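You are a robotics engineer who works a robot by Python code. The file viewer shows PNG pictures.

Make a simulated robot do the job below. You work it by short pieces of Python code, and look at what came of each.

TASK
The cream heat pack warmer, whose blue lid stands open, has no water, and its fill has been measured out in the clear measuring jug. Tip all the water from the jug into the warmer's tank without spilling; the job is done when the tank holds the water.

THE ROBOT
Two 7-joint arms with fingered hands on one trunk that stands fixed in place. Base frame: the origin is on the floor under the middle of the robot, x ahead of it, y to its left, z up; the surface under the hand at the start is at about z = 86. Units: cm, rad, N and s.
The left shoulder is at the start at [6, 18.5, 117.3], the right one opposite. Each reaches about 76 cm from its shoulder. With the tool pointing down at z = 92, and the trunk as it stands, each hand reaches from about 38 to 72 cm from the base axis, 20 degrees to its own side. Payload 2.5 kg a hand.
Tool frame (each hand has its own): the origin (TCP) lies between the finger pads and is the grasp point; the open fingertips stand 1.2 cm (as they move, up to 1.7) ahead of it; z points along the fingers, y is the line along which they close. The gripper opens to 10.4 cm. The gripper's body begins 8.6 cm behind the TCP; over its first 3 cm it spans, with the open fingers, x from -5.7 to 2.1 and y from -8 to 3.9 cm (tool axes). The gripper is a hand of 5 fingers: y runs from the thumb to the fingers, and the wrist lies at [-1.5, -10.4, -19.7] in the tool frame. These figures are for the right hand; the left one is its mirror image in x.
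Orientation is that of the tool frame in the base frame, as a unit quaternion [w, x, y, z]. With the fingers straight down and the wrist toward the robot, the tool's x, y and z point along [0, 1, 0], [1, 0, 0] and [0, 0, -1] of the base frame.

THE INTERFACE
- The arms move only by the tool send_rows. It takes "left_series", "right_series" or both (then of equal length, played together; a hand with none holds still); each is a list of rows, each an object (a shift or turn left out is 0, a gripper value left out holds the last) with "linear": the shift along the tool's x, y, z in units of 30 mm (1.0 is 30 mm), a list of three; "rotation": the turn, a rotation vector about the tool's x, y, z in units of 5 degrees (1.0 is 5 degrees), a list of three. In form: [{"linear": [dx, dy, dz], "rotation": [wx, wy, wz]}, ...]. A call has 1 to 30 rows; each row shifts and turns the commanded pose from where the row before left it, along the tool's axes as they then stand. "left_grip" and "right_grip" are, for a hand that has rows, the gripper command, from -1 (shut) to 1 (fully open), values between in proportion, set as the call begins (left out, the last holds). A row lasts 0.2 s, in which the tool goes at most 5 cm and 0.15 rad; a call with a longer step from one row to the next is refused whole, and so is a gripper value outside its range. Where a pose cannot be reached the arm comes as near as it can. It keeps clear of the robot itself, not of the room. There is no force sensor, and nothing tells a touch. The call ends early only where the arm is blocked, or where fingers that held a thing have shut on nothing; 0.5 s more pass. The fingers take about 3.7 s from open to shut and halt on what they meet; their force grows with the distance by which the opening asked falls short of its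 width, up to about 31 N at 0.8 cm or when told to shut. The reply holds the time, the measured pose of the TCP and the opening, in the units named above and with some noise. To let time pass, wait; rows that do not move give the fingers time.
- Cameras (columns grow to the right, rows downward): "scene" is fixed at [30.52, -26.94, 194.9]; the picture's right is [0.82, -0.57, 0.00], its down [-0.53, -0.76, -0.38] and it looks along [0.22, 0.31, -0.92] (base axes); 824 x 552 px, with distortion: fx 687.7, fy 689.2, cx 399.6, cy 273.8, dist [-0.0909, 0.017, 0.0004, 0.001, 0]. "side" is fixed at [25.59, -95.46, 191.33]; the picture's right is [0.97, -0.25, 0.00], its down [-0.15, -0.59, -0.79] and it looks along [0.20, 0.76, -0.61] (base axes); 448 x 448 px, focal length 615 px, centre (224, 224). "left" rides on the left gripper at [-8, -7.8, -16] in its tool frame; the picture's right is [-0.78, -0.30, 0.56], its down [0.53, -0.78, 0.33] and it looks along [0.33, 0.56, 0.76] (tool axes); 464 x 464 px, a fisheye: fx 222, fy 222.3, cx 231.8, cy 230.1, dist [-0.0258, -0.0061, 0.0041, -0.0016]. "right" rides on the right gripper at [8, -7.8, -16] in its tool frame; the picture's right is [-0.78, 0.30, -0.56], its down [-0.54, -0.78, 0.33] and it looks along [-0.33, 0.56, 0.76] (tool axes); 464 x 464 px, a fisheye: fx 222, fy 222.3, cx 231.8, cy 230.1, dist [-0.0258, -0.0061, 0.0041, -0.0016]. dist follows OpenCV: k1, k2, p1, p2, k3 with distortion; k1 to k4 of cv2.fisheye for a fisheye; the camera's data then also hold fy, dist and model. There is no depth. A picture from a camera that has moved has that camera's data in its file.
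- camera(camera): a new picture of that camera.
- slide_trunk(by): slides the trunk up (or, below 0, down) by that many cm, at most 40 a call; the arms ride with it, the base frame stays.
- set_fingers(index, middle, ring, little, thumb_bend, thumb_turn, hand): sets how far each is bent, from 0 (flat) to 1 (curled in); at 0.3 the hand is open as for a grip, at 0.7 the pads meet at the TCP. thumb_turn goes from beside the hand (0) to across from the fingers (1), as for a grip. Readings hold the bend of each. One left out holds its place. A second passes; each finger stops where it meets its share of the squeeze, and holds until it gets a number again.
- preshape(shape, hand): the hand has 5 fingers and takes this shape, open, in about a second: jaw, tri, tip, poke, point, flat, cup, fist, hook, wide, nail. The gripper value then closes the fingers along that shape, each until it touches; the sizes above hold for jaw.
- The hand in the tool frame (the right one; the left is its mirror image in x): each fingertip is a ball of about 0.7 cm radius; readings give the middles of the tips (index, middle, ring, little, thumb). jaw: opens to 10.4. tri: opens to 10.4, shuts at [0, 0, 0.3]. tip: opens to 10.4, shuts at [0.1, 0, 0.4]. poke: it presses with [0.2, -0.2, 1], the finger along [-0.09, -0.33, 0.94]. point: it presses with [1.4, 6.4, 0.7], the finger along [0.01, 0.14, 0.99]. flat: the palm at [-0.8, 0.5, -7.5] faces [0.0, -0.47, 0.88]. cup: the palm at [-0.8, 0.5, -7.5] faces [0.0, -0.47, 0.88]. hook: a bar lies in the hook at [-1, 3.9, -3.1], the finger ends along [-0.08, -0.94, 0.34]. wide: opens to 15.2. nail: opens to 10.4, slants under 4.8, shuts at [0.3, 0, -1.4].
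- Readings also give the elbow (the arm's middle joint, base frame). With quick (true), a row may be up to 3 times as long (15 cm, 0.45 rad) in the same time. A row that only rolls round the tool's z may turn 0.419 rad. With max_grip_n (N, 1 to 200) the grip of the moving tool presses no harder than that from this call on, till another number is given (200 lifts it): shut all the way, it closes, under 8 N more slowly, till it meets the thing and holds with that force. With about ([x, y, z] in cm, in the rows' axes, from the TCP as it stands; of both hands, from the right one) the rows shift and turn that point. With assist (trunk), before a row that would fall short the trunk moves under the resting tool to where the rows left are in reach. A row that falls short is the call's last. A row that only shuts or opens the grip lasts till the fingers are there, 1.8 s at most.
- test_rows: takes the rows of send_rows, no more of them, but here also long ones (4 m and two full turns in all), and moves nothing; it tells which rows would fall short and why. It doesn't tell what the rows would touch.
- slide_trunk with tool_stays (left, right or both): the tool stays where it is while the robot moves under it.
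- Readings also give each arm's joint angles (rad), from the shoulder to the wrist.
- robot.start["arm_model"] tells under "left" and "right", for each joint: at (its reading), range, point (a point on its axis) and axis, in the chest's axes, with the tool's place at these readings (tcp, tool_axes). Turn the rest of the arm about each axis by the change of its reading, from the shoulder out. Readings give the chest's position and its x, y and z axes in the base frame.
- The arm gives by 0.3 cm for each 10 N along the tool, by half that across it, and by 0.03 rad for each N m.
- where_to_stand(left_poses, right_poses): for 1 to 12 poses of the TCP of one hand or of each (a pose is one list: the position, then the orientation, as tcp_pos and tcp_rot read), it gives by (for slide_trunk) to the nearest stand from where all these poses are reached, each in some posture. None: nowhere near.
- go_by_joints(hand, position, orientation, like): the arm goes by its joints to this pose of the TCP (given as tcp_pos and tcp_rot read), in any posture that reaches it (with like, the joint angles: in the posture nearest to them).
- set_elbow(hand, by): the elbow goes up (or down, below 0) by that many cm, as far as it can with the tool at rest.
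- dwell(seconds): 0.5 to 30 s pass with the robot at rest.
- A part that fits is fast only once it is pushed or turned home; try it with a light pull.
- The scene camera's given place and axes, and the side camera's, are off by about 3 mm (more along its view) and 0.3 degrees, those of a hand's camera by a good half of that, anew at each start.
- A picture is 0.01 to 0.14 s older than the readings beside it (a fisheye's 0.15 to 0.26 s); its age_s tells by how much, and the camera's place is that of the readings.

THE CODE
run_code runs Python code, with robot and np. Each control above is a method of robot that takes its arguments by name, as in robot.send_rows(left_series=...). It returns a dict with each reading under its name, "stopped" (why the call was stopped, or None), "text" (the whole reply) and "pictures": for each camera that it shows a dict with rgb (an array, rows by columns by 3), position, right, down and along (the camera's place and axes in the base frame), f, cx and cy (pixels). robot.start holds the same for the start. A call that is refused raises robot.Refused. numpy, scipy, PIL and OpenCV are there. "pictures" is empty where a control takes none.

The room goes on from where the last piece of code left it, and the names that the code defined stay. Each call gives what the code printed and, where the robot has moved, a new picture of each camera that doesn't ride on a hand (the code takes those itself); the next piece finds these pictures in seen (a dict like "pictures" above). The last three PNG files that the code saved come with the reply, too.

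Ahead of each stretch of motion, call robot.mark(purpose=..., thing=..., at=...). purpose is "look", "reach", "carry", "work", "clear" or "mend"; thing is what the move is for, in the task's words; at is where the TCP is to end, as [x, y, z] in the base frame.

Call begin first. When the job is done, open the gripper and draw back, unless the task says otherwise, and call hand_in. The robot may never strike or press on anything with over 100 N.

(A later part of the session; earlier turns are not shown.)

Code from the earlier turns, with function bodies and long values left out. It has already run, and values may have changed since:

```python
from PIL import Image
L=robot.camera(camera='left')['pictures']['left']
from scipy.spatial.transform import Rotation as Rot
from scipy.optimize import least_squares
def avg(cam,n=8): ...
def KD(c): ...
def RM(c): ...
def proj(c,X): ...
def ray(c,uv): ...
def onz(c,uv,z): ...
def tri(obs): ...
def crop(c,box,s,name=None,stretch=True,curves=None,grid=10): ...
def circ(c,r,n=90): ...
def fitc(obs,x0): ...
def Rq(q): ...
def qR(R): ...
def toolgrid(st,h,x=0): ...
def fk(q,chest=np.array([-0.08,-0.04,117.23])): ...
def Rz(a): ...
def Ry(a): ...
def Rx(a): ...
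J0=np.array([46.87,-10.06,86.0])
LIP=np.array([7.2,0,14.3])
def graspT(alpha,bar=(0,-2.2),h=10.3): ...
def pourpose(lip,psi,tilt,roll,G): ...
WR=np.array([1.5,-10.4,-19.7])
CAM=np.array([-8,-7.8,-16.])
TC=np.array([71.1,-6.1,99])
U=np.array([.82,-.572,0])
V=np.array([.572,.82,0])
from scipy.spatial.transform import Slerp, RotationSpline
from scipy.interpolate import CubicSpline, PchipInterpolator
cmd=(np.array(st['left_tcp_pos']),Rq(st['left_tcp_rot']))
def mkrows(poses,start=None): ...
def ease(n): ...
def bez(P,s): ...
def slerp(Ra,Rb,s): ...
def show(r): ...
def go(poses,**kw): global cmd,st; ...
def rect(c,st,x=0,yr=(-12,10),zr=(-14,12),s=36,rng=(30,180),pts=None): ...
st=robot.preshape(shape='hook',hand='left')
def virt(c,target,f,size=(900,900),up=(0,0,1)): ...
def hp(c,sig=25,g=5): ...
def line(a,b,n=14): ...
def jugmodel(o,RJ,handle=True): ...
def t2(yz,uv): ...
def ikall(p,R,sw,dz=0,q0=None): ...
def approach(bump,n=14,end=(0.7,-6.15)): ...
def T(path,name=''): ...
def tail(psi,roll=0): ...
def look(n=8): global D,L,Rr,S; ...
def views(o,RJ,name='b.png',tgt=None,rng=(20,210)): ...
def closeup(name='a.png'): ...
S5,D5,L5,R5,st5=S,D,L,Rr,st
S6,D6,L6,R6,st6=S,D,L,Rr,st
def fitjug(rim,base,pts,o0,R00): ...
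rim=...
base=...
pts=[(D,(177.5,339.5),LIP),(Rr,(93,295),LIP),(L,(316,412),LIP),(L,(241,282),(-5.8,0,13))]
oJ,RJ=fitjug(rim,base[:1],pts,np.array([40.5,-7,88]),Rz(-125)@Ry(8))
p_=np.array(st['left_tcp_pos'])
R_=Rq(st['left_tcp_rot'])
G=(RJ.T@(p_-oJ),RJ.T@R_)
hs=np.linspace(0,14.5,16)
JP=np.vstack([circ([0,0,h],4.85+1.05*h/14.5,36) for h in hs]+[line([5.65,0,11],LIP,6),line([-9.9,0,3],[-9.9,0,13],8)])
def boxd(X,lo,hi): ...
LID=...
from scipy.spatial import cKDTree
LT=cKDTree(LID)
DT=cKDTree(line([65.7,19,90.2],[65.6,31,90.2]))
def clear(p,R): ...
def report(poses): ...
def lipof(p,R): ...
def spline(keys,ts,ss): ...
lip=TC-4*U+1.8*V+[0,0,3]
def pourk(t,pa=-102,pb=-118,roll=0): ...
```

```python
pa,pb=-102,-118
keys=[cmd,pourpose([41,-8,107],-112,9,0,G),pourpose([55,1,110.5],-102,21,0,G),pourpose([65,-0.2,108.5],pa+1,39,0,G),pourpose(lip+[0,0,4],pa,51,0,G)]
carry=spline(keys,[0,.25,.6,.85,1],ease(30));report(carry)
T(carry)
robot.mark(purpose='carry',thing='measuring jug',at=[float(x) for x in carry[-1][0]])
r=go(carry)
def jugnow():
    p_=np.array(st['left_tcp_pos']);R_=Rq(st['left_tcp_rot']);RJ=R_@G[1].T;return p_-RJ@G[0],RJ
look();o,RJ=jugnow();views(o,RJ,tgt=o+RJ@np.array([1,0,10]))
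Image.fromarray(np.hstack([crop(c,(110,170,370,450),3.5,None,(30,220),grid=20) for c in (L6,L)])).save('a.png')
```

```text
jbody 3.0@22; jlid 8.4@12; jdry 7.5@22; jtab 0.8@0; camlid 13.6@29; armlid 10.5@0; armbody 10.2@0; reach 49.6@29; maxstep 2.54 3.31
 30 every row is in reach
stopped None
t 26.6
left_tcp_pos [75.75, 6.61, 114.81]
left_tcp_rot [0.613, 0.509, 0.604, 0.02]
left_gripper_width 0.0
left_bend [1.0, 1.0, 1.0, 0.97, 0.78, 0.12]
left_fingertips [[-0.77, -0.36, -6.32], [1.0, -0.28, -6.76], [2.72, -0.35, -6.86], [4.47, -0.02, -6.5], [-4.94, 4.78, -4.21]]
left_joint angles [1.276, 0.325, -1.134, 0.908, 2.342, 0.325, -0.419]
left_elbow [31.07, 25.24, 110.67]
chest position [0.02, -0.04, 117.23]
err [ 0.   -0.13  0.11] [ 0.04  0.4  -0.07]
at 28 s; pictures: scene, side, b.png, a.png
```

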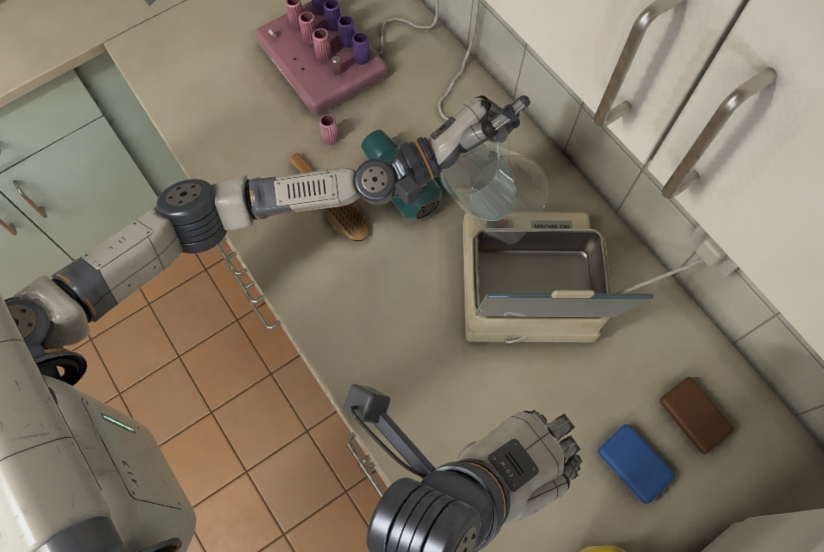

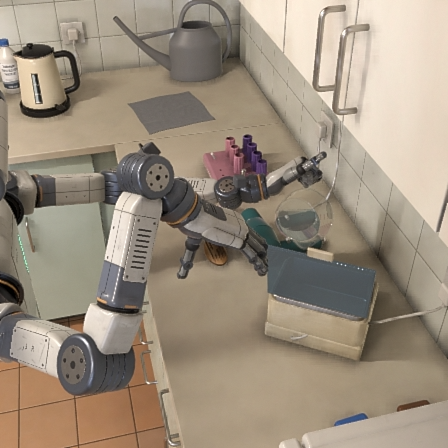

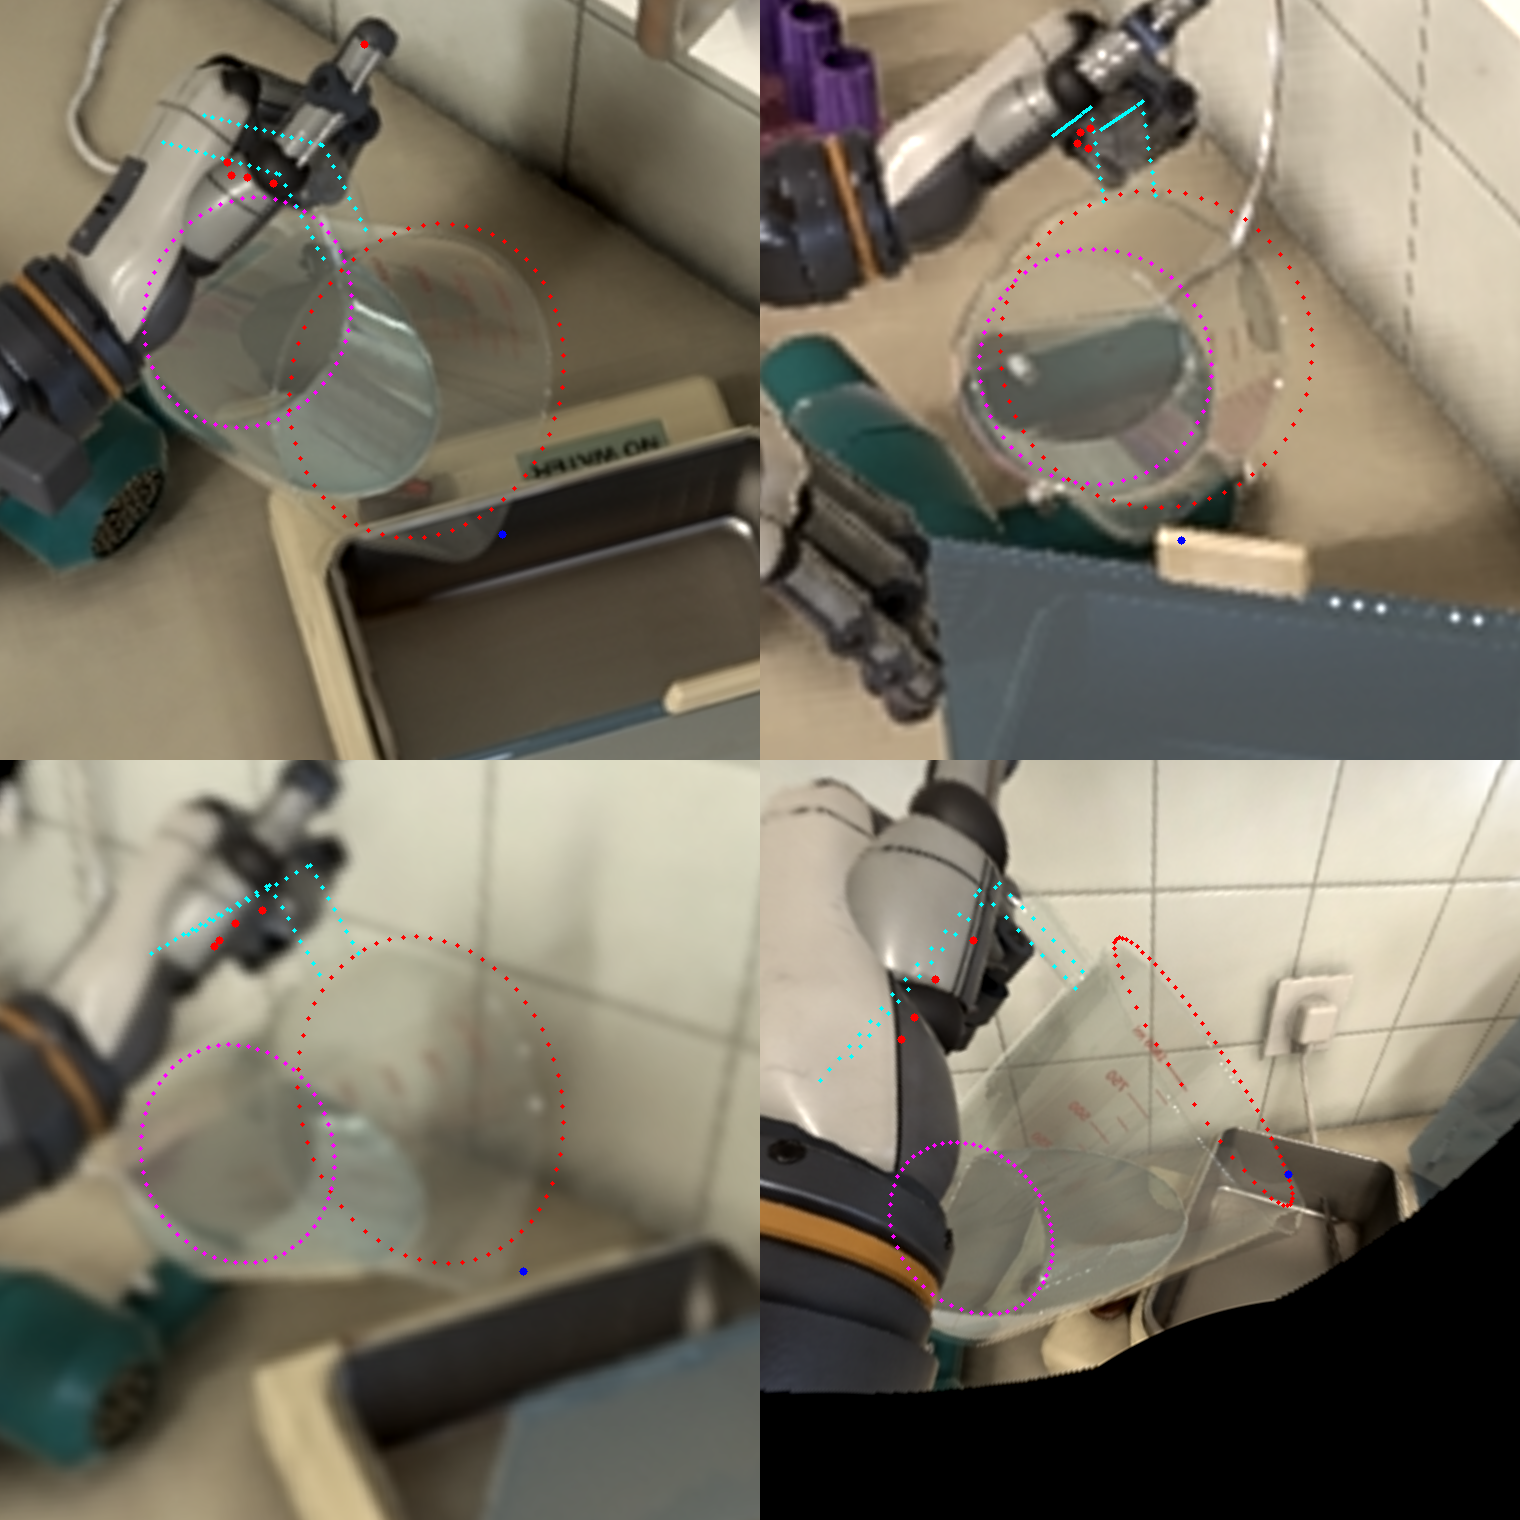

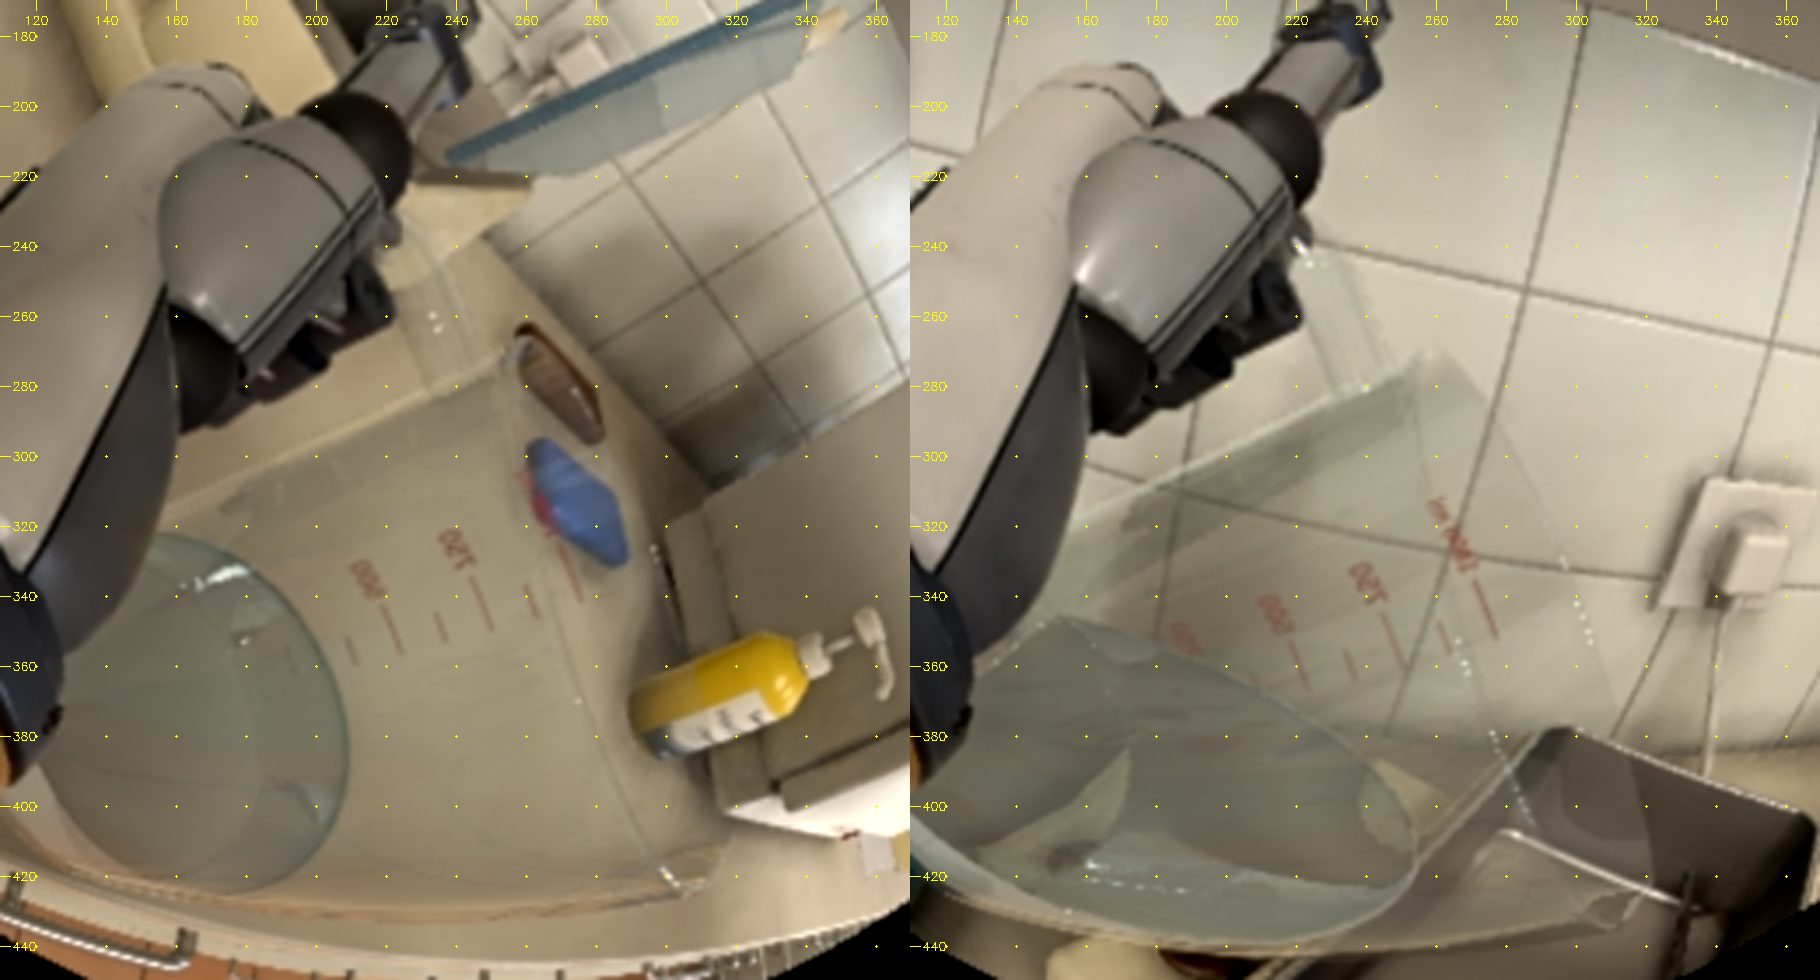

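```python
S7,D7,L7,R7,st7=S,D,L,Rr,st
tgt=o+RJ@np.array([1,0,10])
vS,vD,vR=[virt(c,tgt,np.linalg.norm(c['position']-tgt)*26,(760,760)) for c in (S,D,Rr)]
rim=[(vS,[(415,235),(490,259),(538,320),(552,380),(545,435),(272,420),(310,505)]),
(vD,[(370,193),(450,220),(523,330),(520,385),(207,330),(265,235),(272,490)]),
(L,[(258,269),(256,306),(264,349),(277,383),(286,403),(296,330),(304,353),(275,290)])]
pts=[(vS,(478,553),LIP),(vD,(378,541),LIP),(L,(321,424),LIP),(L,(240,279),(-5.8,0,13))]
base=[(vS,[(140,350),(160,405)]),(vR,[(108,400),(135,480)])]
oJ,RJ=fitjug(rim,base,pts,o,RJ)
print('ZYZ',Rot.from_matrix(RJ).as_euler('ZYZ',degrees=True),'lip',oJ+RJ@LIP,tri([(vS,(478,553)),(vD,(378,541)),(L,(321,424))]))
G6=G
p_=np.array(st['left_tcp_pos']);R_=Rq(st['left_tcp_rot'])
G=(RJ.T@(p_-oJ),RJ.T@R_)
print('bar in tool',[(R_.T@(oJ+RJ@np.array([-9.4,0,h])-p_)).round(2) for h in (3,6,11,13)])
print('wrist, cam in jug',G[0]+G[1]@WR,G[0]+G[1]@CAM)
l=oJ+RJ@LIP;print('u,v',(l-TC)@U,(l-TC)@V,clear(p_,R_))
views(oJ,RJ,tgt=tgt)
```

```text
res [ 0.07  0.01  0.12  0.3   0.38  0.15  0.37  0.07  0.09  0.1   0.17  0.34  0.02  0.46  0.21  0.06  0.13  0.07  0.05  0.09  0.13  0.17  0.56  0.43  0.62  0.57 -0.39  0.18
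 -0.11 -0.07 -0.11 -0.15  0.45  0.13  0.23 -0.07  0.06 -0.27]
o [ 71.09  13.03 102.52] yaw pitch roll [-111.3   50.1   -7.7]
ZYZ [-101.35911223   50.52527603   -6.37572737] lip [ 67.23259386  -2.09472329 106.08753422] (array([ 67.21,  -2.2 , 106.15]), [array([-8.2,  7.1]), array([0.1, 5.7]), array([ 0. , -5.6])])
bar in tool [array([ 7.74,  0.91, -7.3 ]), array([ 4.79,  0.79, -6.76]), array([-0.12,  0.58, -5.85]), array([-2.09,  0.5 , -5.49])]
wrist, cam in jug [ -4.23363229 -16.58396672   7.36132591] [ -6.28018785 -13.65260413  17.25671492]
u,v -5.462291313126091 1.0721705863108122 {'jbody': np.float64(2.8828084119975537), 'jlid': np.float64(9.393556588573812), 'jdry': np.float64(8.003213945533162), 'jtab': np.float64(12.7835744731522), 'camlid': np.float64(13.453901162307236), 'armlid': np.float64(17.12118787836384), 'armbody': np.float64(12.369545279423193), 'reach': np.float64(49.46781666296141)}
at 28 s; pictures: b.png
```

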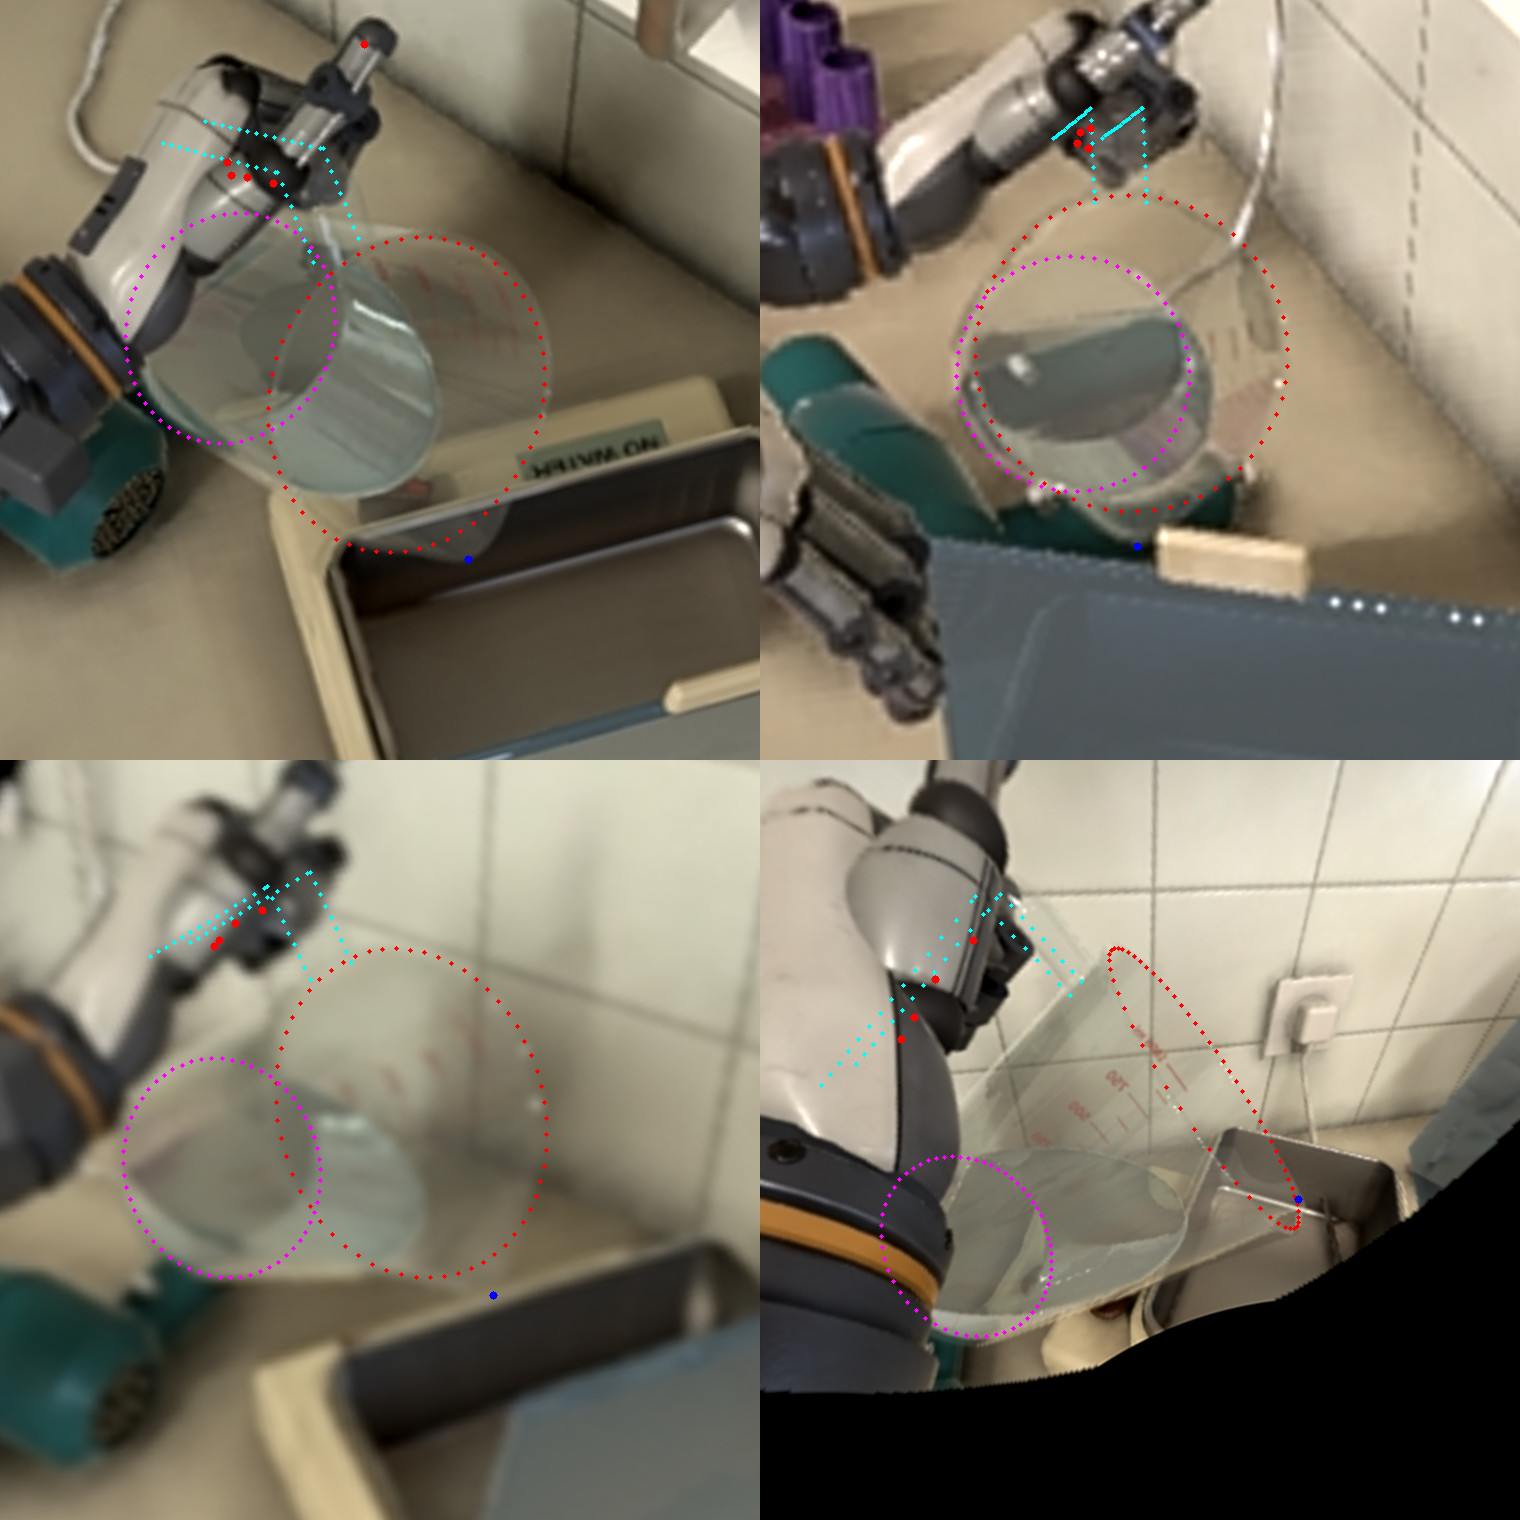

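```python
l0=lipof(*cmd);e0=Rot.from_matrix(cmd[1]@G[1].T).as_euler('ZYZ',degrees=True);print(l0,e0)
lip=TC-3.9*U+1.9*V+[0,0,2.9]
def pourk(t):
    k=np.clip((t-e0[1])/(63-e0[1]),0,1);k=1-(1-k)**2
    l=l0*(1-k)+lip*k;l[2]=np.interp(t,[e0[1],65,85,110],[l0[2],lip[2]+1.6,lip[2],lip[2]])
    return pourpose(l,np.interp(t,[e0[1],62,103],[e0[0],-102.5,-119]),t,e0[2]*(1-k)-0.5*k,G)
t1=np.r_[[51.7,53.5,55.7,58,60,61.7,63],np.linspace(63,79,24)[1:]]
pour1=[pourk(t) for t in t1];report(pour1)
pour2=[pourk(t) for t in np.linspace(79,103,13)[1:]];report(pour2)
T(pour1[1::2]+pour2);r=T(pour1)
assert r['text'].startswith('every')
robot.mark(purpose='work',thing="water from the jug into the warmer's tank",at=[float(x) for x in pour2[-1][0]])
r=go(pour1)
look(1);o,RJ=jugnow();views(o,RJ,tgt=o+RJ@np.array([3,0,12]))
Image.fromarray(np.hstack([crop(c,(110,170,370,450),3.5,None,(30,220),grid=20) for c in (L7,L)])).save('a.png')
```

```text
[ 67.23235967  -1.95841483 105.9713131 ] [-101.84526524   50.39255182   -5.99623111]
jbody 2.9@0; jlid 9.3@29; jdry 7.9@0; jtab 12.7@0; camlid 7.6@29; armlid 13.5@29; armbody 11.4@9; reach 51.1@29; maxstep 0.39 2.51
jbody 2.8@6; jlid 8.2@11; jdry 11.4@0; jtab 15.9@6; camlid 5.7@11; armlid 9.2@11; armbody 12.1@0; reach 51.5@8; maxstep 0.56 2.16
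 27 every row is in reach
 30 every row is in reach
stopped None
t 34.5
left_tcp_pos [75.66, 0.58, 115.57]
left_tcp_rot [0.544, 0.655, 0.491, 0.182]
left_gripper_width 0.0
left_bend [1.0, 1.0, 1.0, 0.97, 0.78, 0.12]
left_fingertips [[-0.77, -0.36, -6.32], [1.0, -0.28, -6.76], [2.69, -0.4, -6.91], [4.42, -0.11, -6.5], [-4.94, 4.78, -4.21]]
left_joint angles [1.377, 0.202, -1.285, 0.717, 1.553, 0.265, 0.009]
left_elbow [32.14, 22.2, 112.82]
chest position [0.01, -0.05, 117.23]
err [ 0.09 -0.03  0.06] [ 0.2   0.15 -0.17]
at 35 s; pictures: scene, side, b.png, a.png
```

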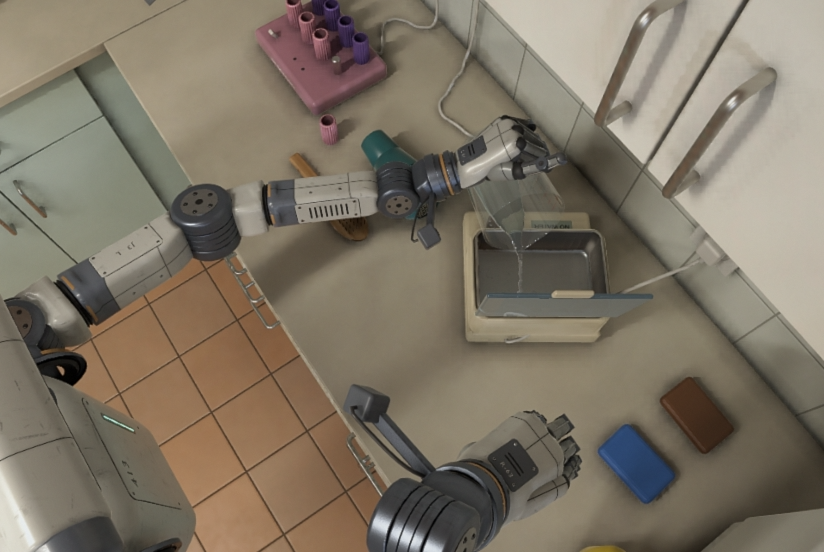

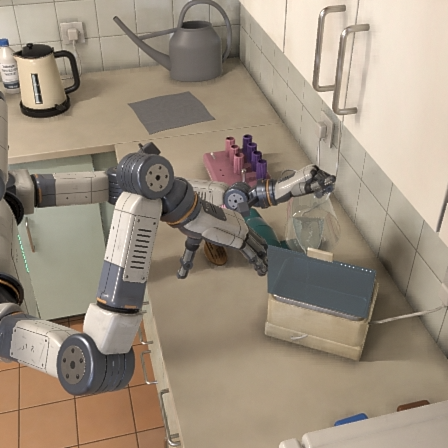

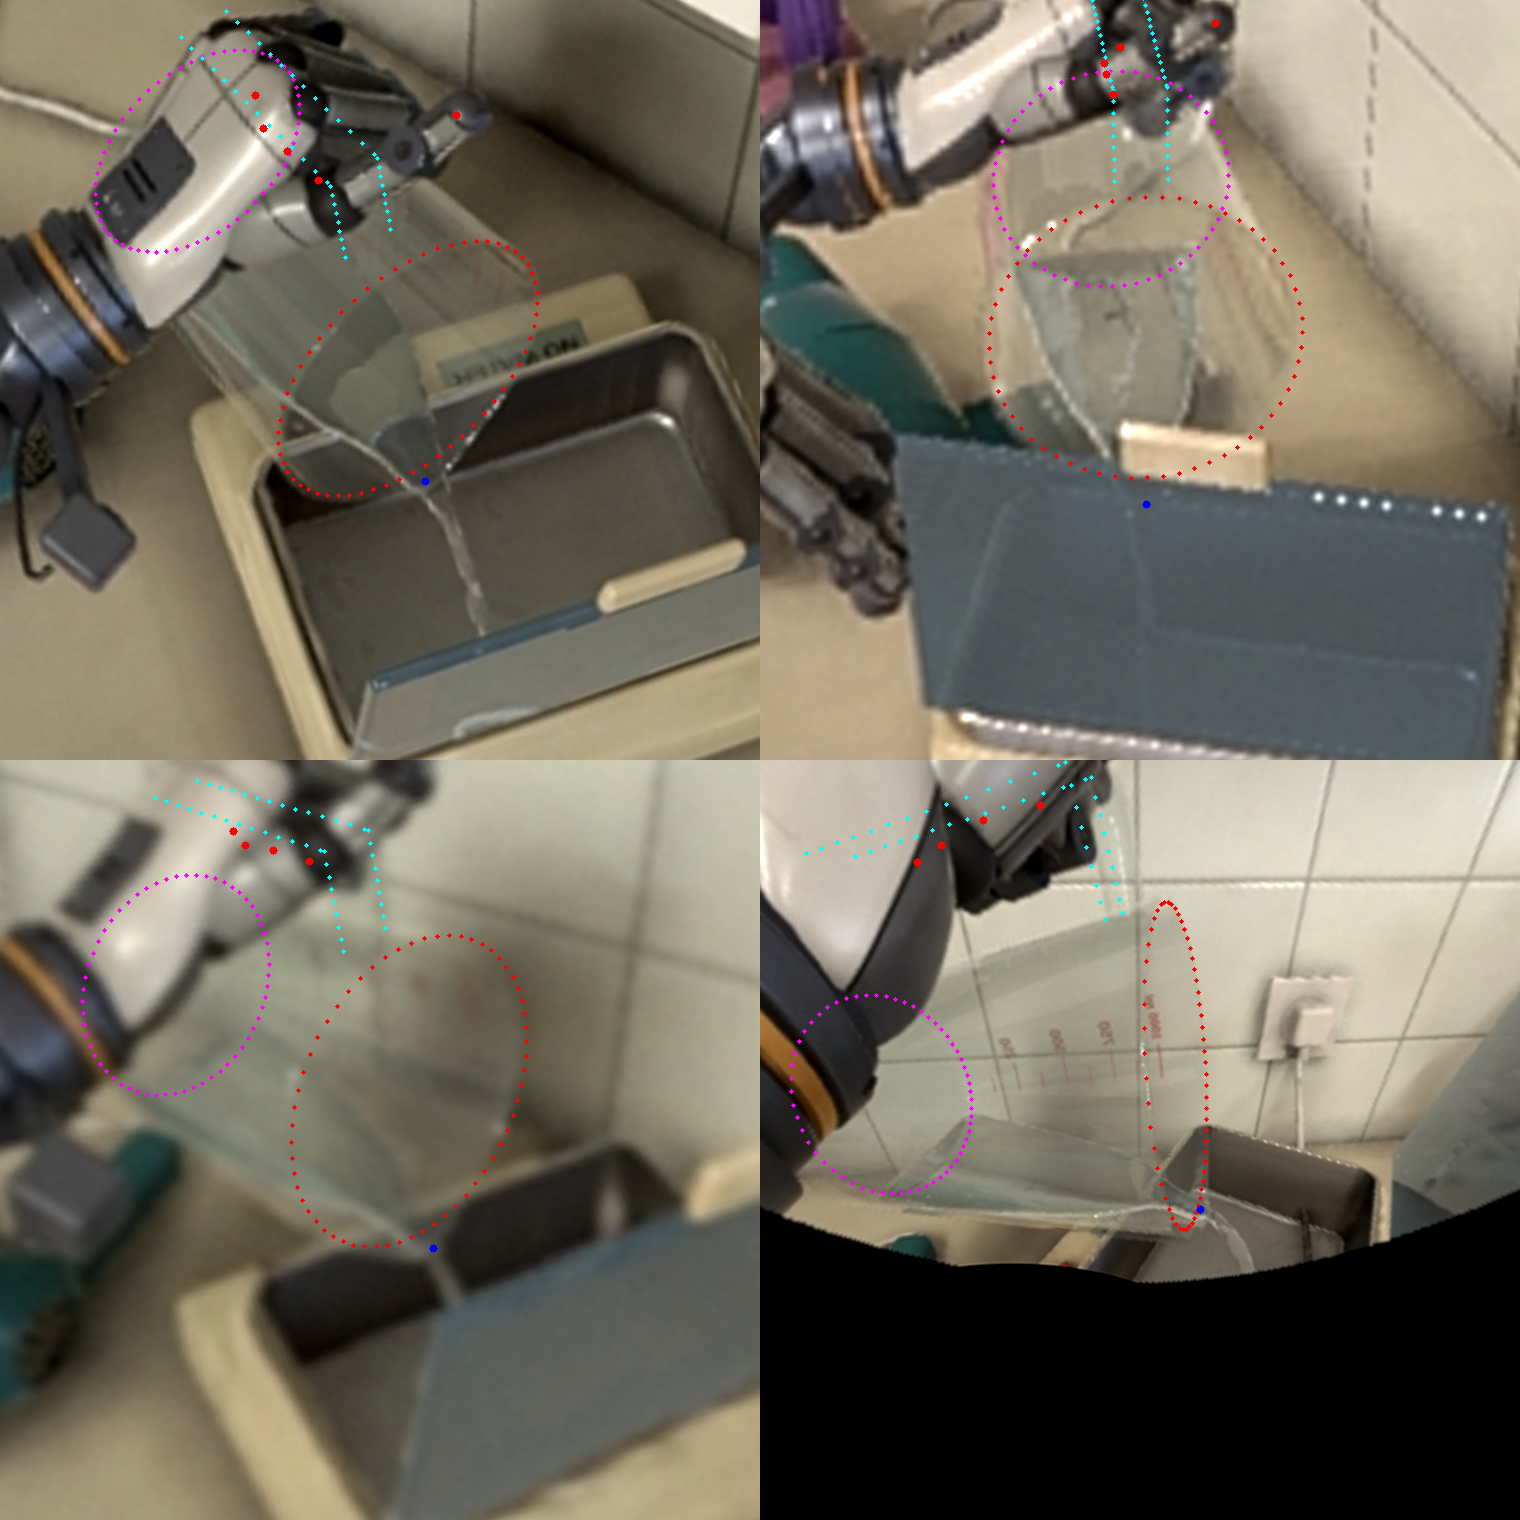

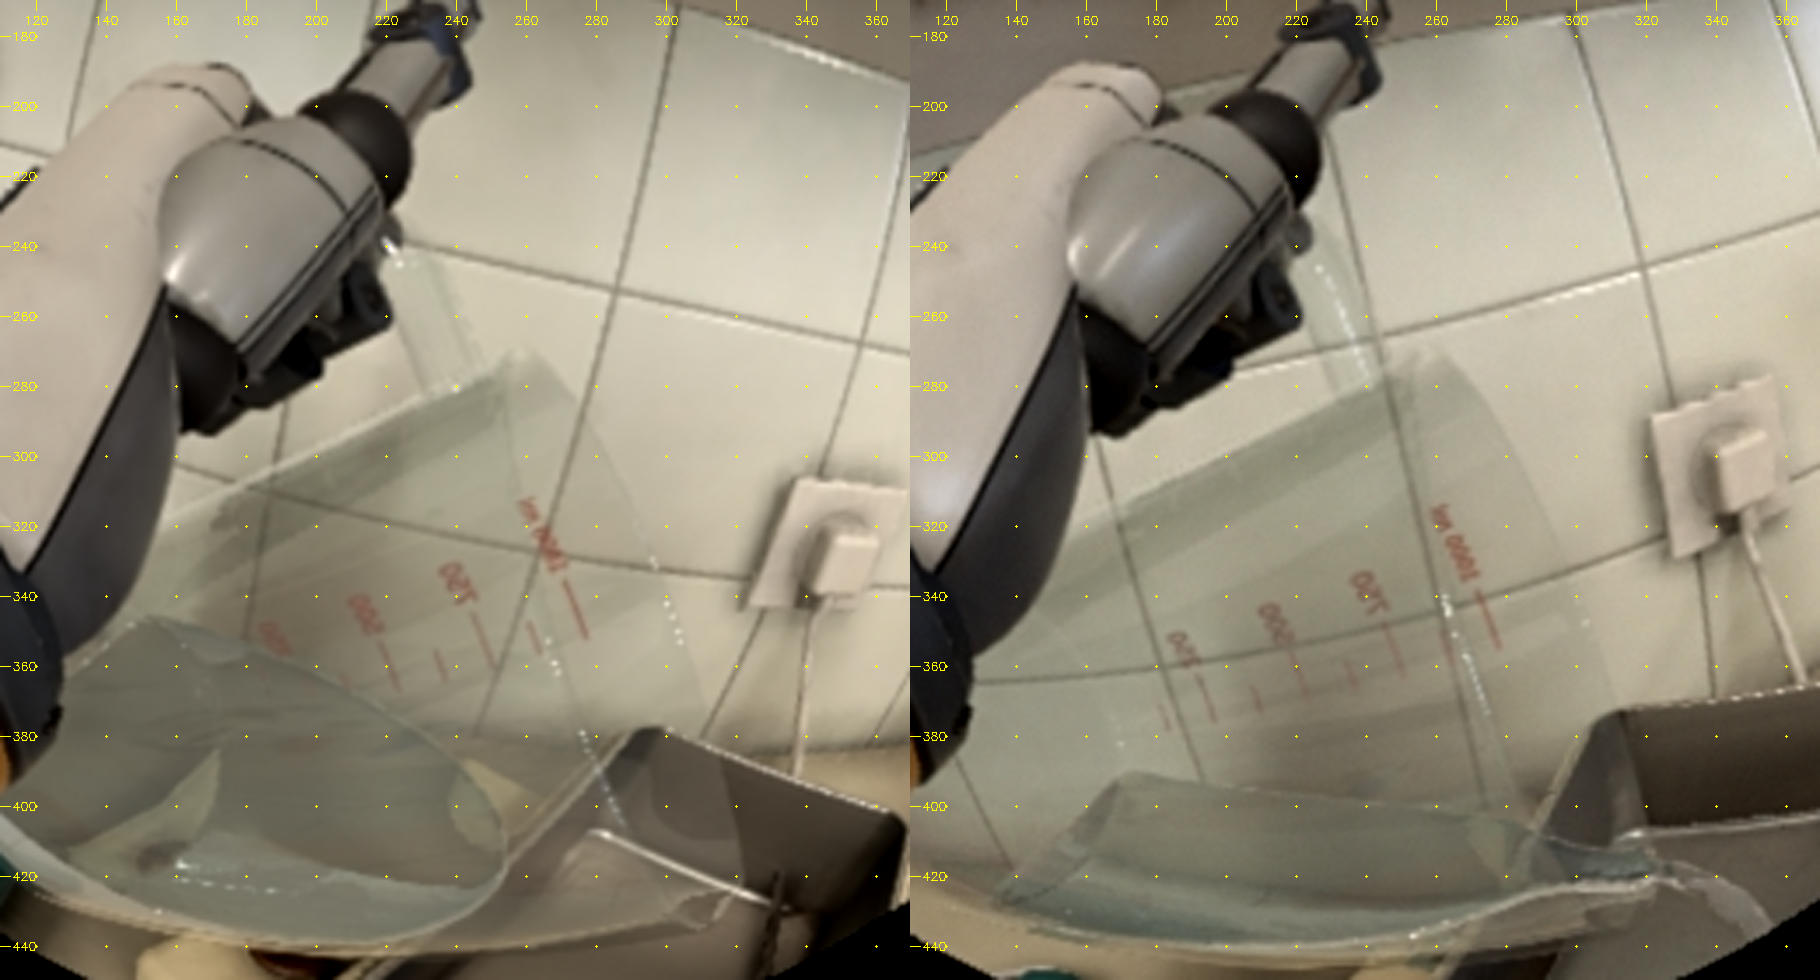

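```python
t2=np.r_[np.linspace(79,89,12)[1:],[90.2,91.6,93.1,94.7,96.3,97.9,99.4,100.7,101.8,102.6,103],[103]*8]
pour2=[pourk(t) for t in t2];r=T(pour2);assert r['text'].startswith('every')
r=go(pour2)
look(1);o,RJ=jugnow();views(o,RJ,tgt=o+RJ@np.array([3,0,12]))
Image.fromarray(np.hstack([crop(L,(110,170,390,460),3,None,(30,220),grid=20),crop(S,(450,190,620,335),6,None,(20,200),grid=20)])).save('a.png')
```

```text
30 every row is in reach
stopped None
t 44.7
left_tcp_pos [73.22, -5.52, 115.92]
left_tcp_rot [0.464, 0.767, 0.342, 0.282]
left_gripper_width 0.0
left_bend [1.0, 1.0, 1.0, 0.97, 0.78, 0.12]
left_fingertips [[-0.77, -0.36, -6.32], [1.0, -0.28, -6.76], [2.69, -0.4, -6.91], [4.42, -0.11, -6.5], [-4.94, 4.78, -4.21]]
left_joint angles [1.559, 0.143, -1.686, 0.66, 1.147, 0.342, 0.401]
left_elbow [33.46, 20.41, 116.7]
chest position [-0.0, -0.05, 117.23]
err [0.05 0.07 0.01] [ 0.04  0.03 -0.01]
at 45 s; pictures: scene, side, b.png, a.png
```

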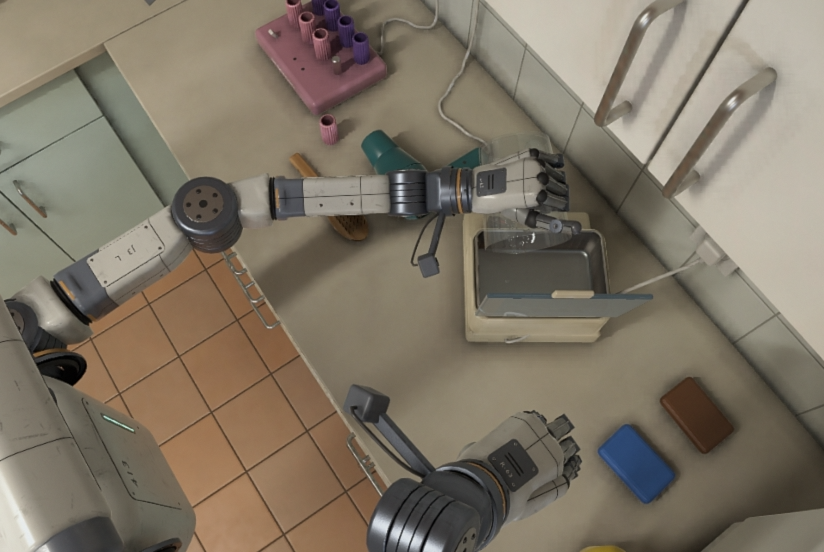

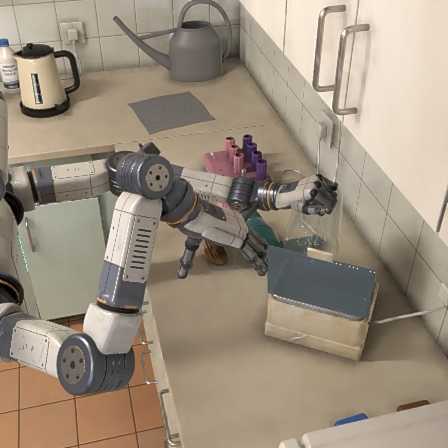

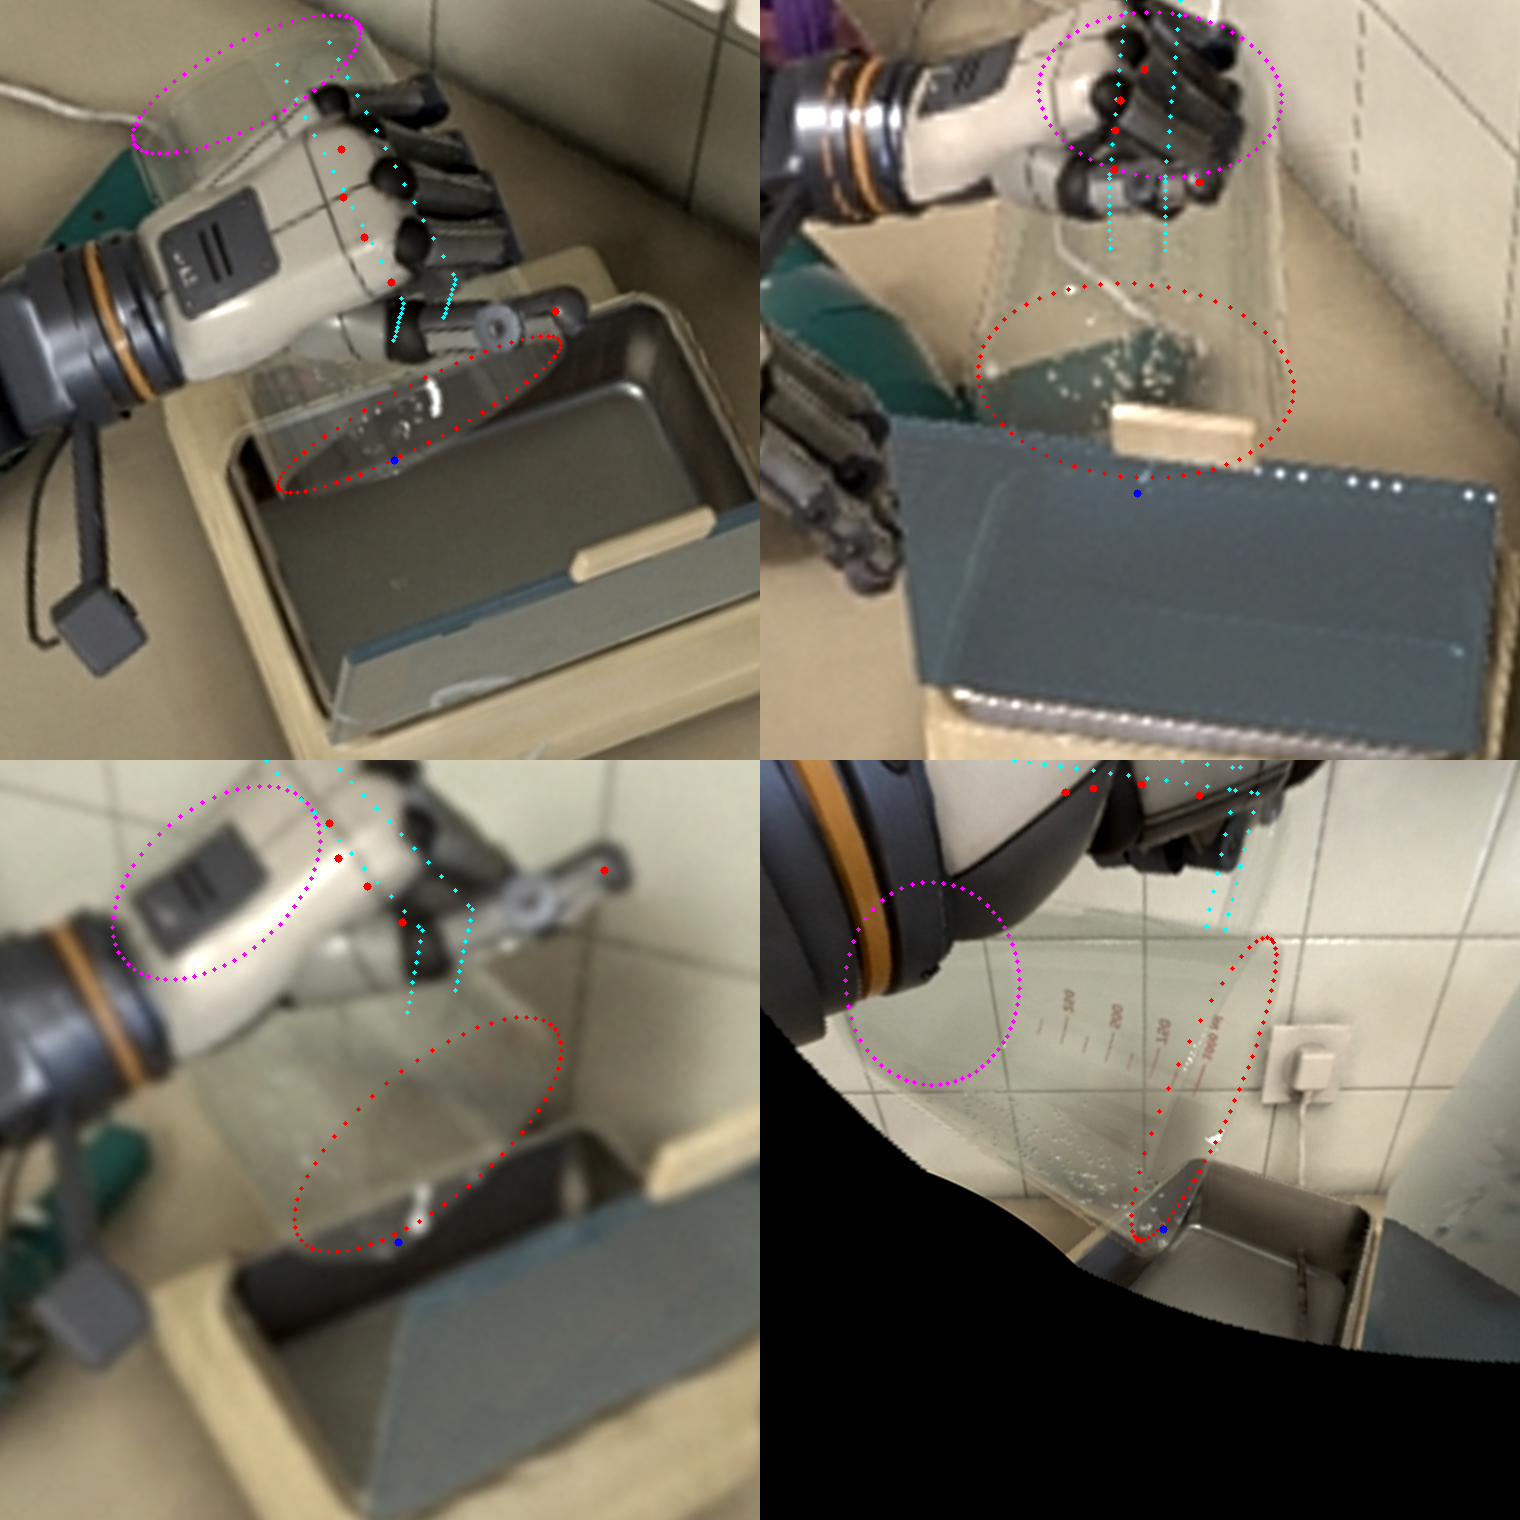

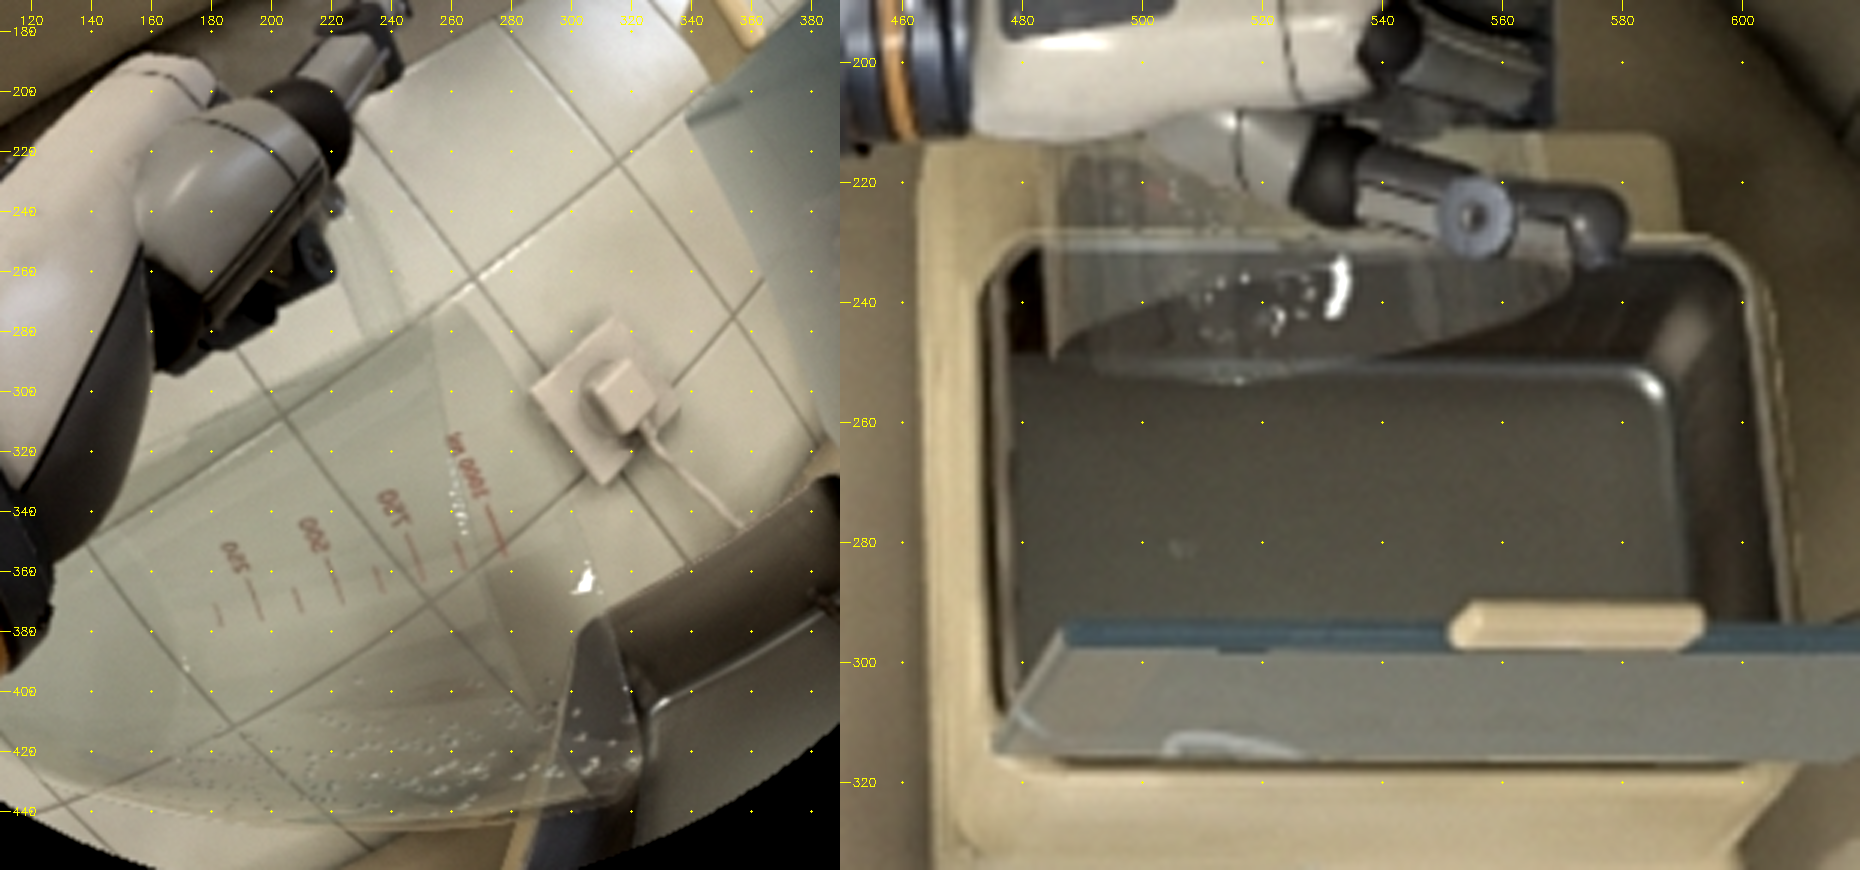

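```python
look(4)
Image.fromarray(np.hstack([crop(L,(110,170,390,460),3,None,(30,220),grid=20),crop(S,(450,190,620,335),6,None,(20,200),grid=20)])).save('a.png')
psiE=-103
def stand(o,psi):
    RJ=Rz(psi);return np.array(o)+RJ@G[0],RJ@G[1]
over=stand(J0+[-0.3,0.3,2.5],psiE)
keys=[cmd,pourpose(lip+[0,0.2,1.3],-109,80,0,G),pourpose(lip+[-1,1,5],-102,52,0,G),pourpose([58,1,111.5],-102,22,0,G),pourpose([47,-7,109],-104,4,0,G),over]
s_=np.arange(1,41)/40;vel=np.minimum(1,np.minimum(s_/0.15,(1.02-s_)/0.22));ss=np.cumsum(vel)/vel.sum()
back=spline(keys,[0,.17,.37,.62,.83,1],ss.clip(0,1));report(back)
print(np.array([lipof(*b) for b in back[::3]]).round(1))
T(back[1::2]+[stand(J0,psiE)]);
```

```text
jbody 2.8@0; jlid 4.9@32; jdry 7.9@17; jtab 2.5@39; camlid 5.8@0; armlid 7.5@39; armbody 7.2@39; reach 51.4@0; maxstep 2.33 4.44
[[ 69.   -2.3 101.9]
 [ 69.   -2.2 102.2]
 [ 69.   -2.1 102.8]
 [ 69.   -2.1 104. ]
 [ 68.7  -1.8 105.7]
 [ 67.2  -0.8 107.7]
 [ 64.3   0.6 109.7]
 [ 60.    1.3 111.2]
 [ 54.8  -0.1 111.5]
 [ 49.8  -3.6 110.5]
 [ 46.4  -8.3 108.3]
 [ 45.2 -12.8 105.5]
 [ 45.  -15.7 103.5]
 [ 45.  -16.8 102.8]]
 21 every row is in reach
at 45 s; pictures: scene, side, a.png
```

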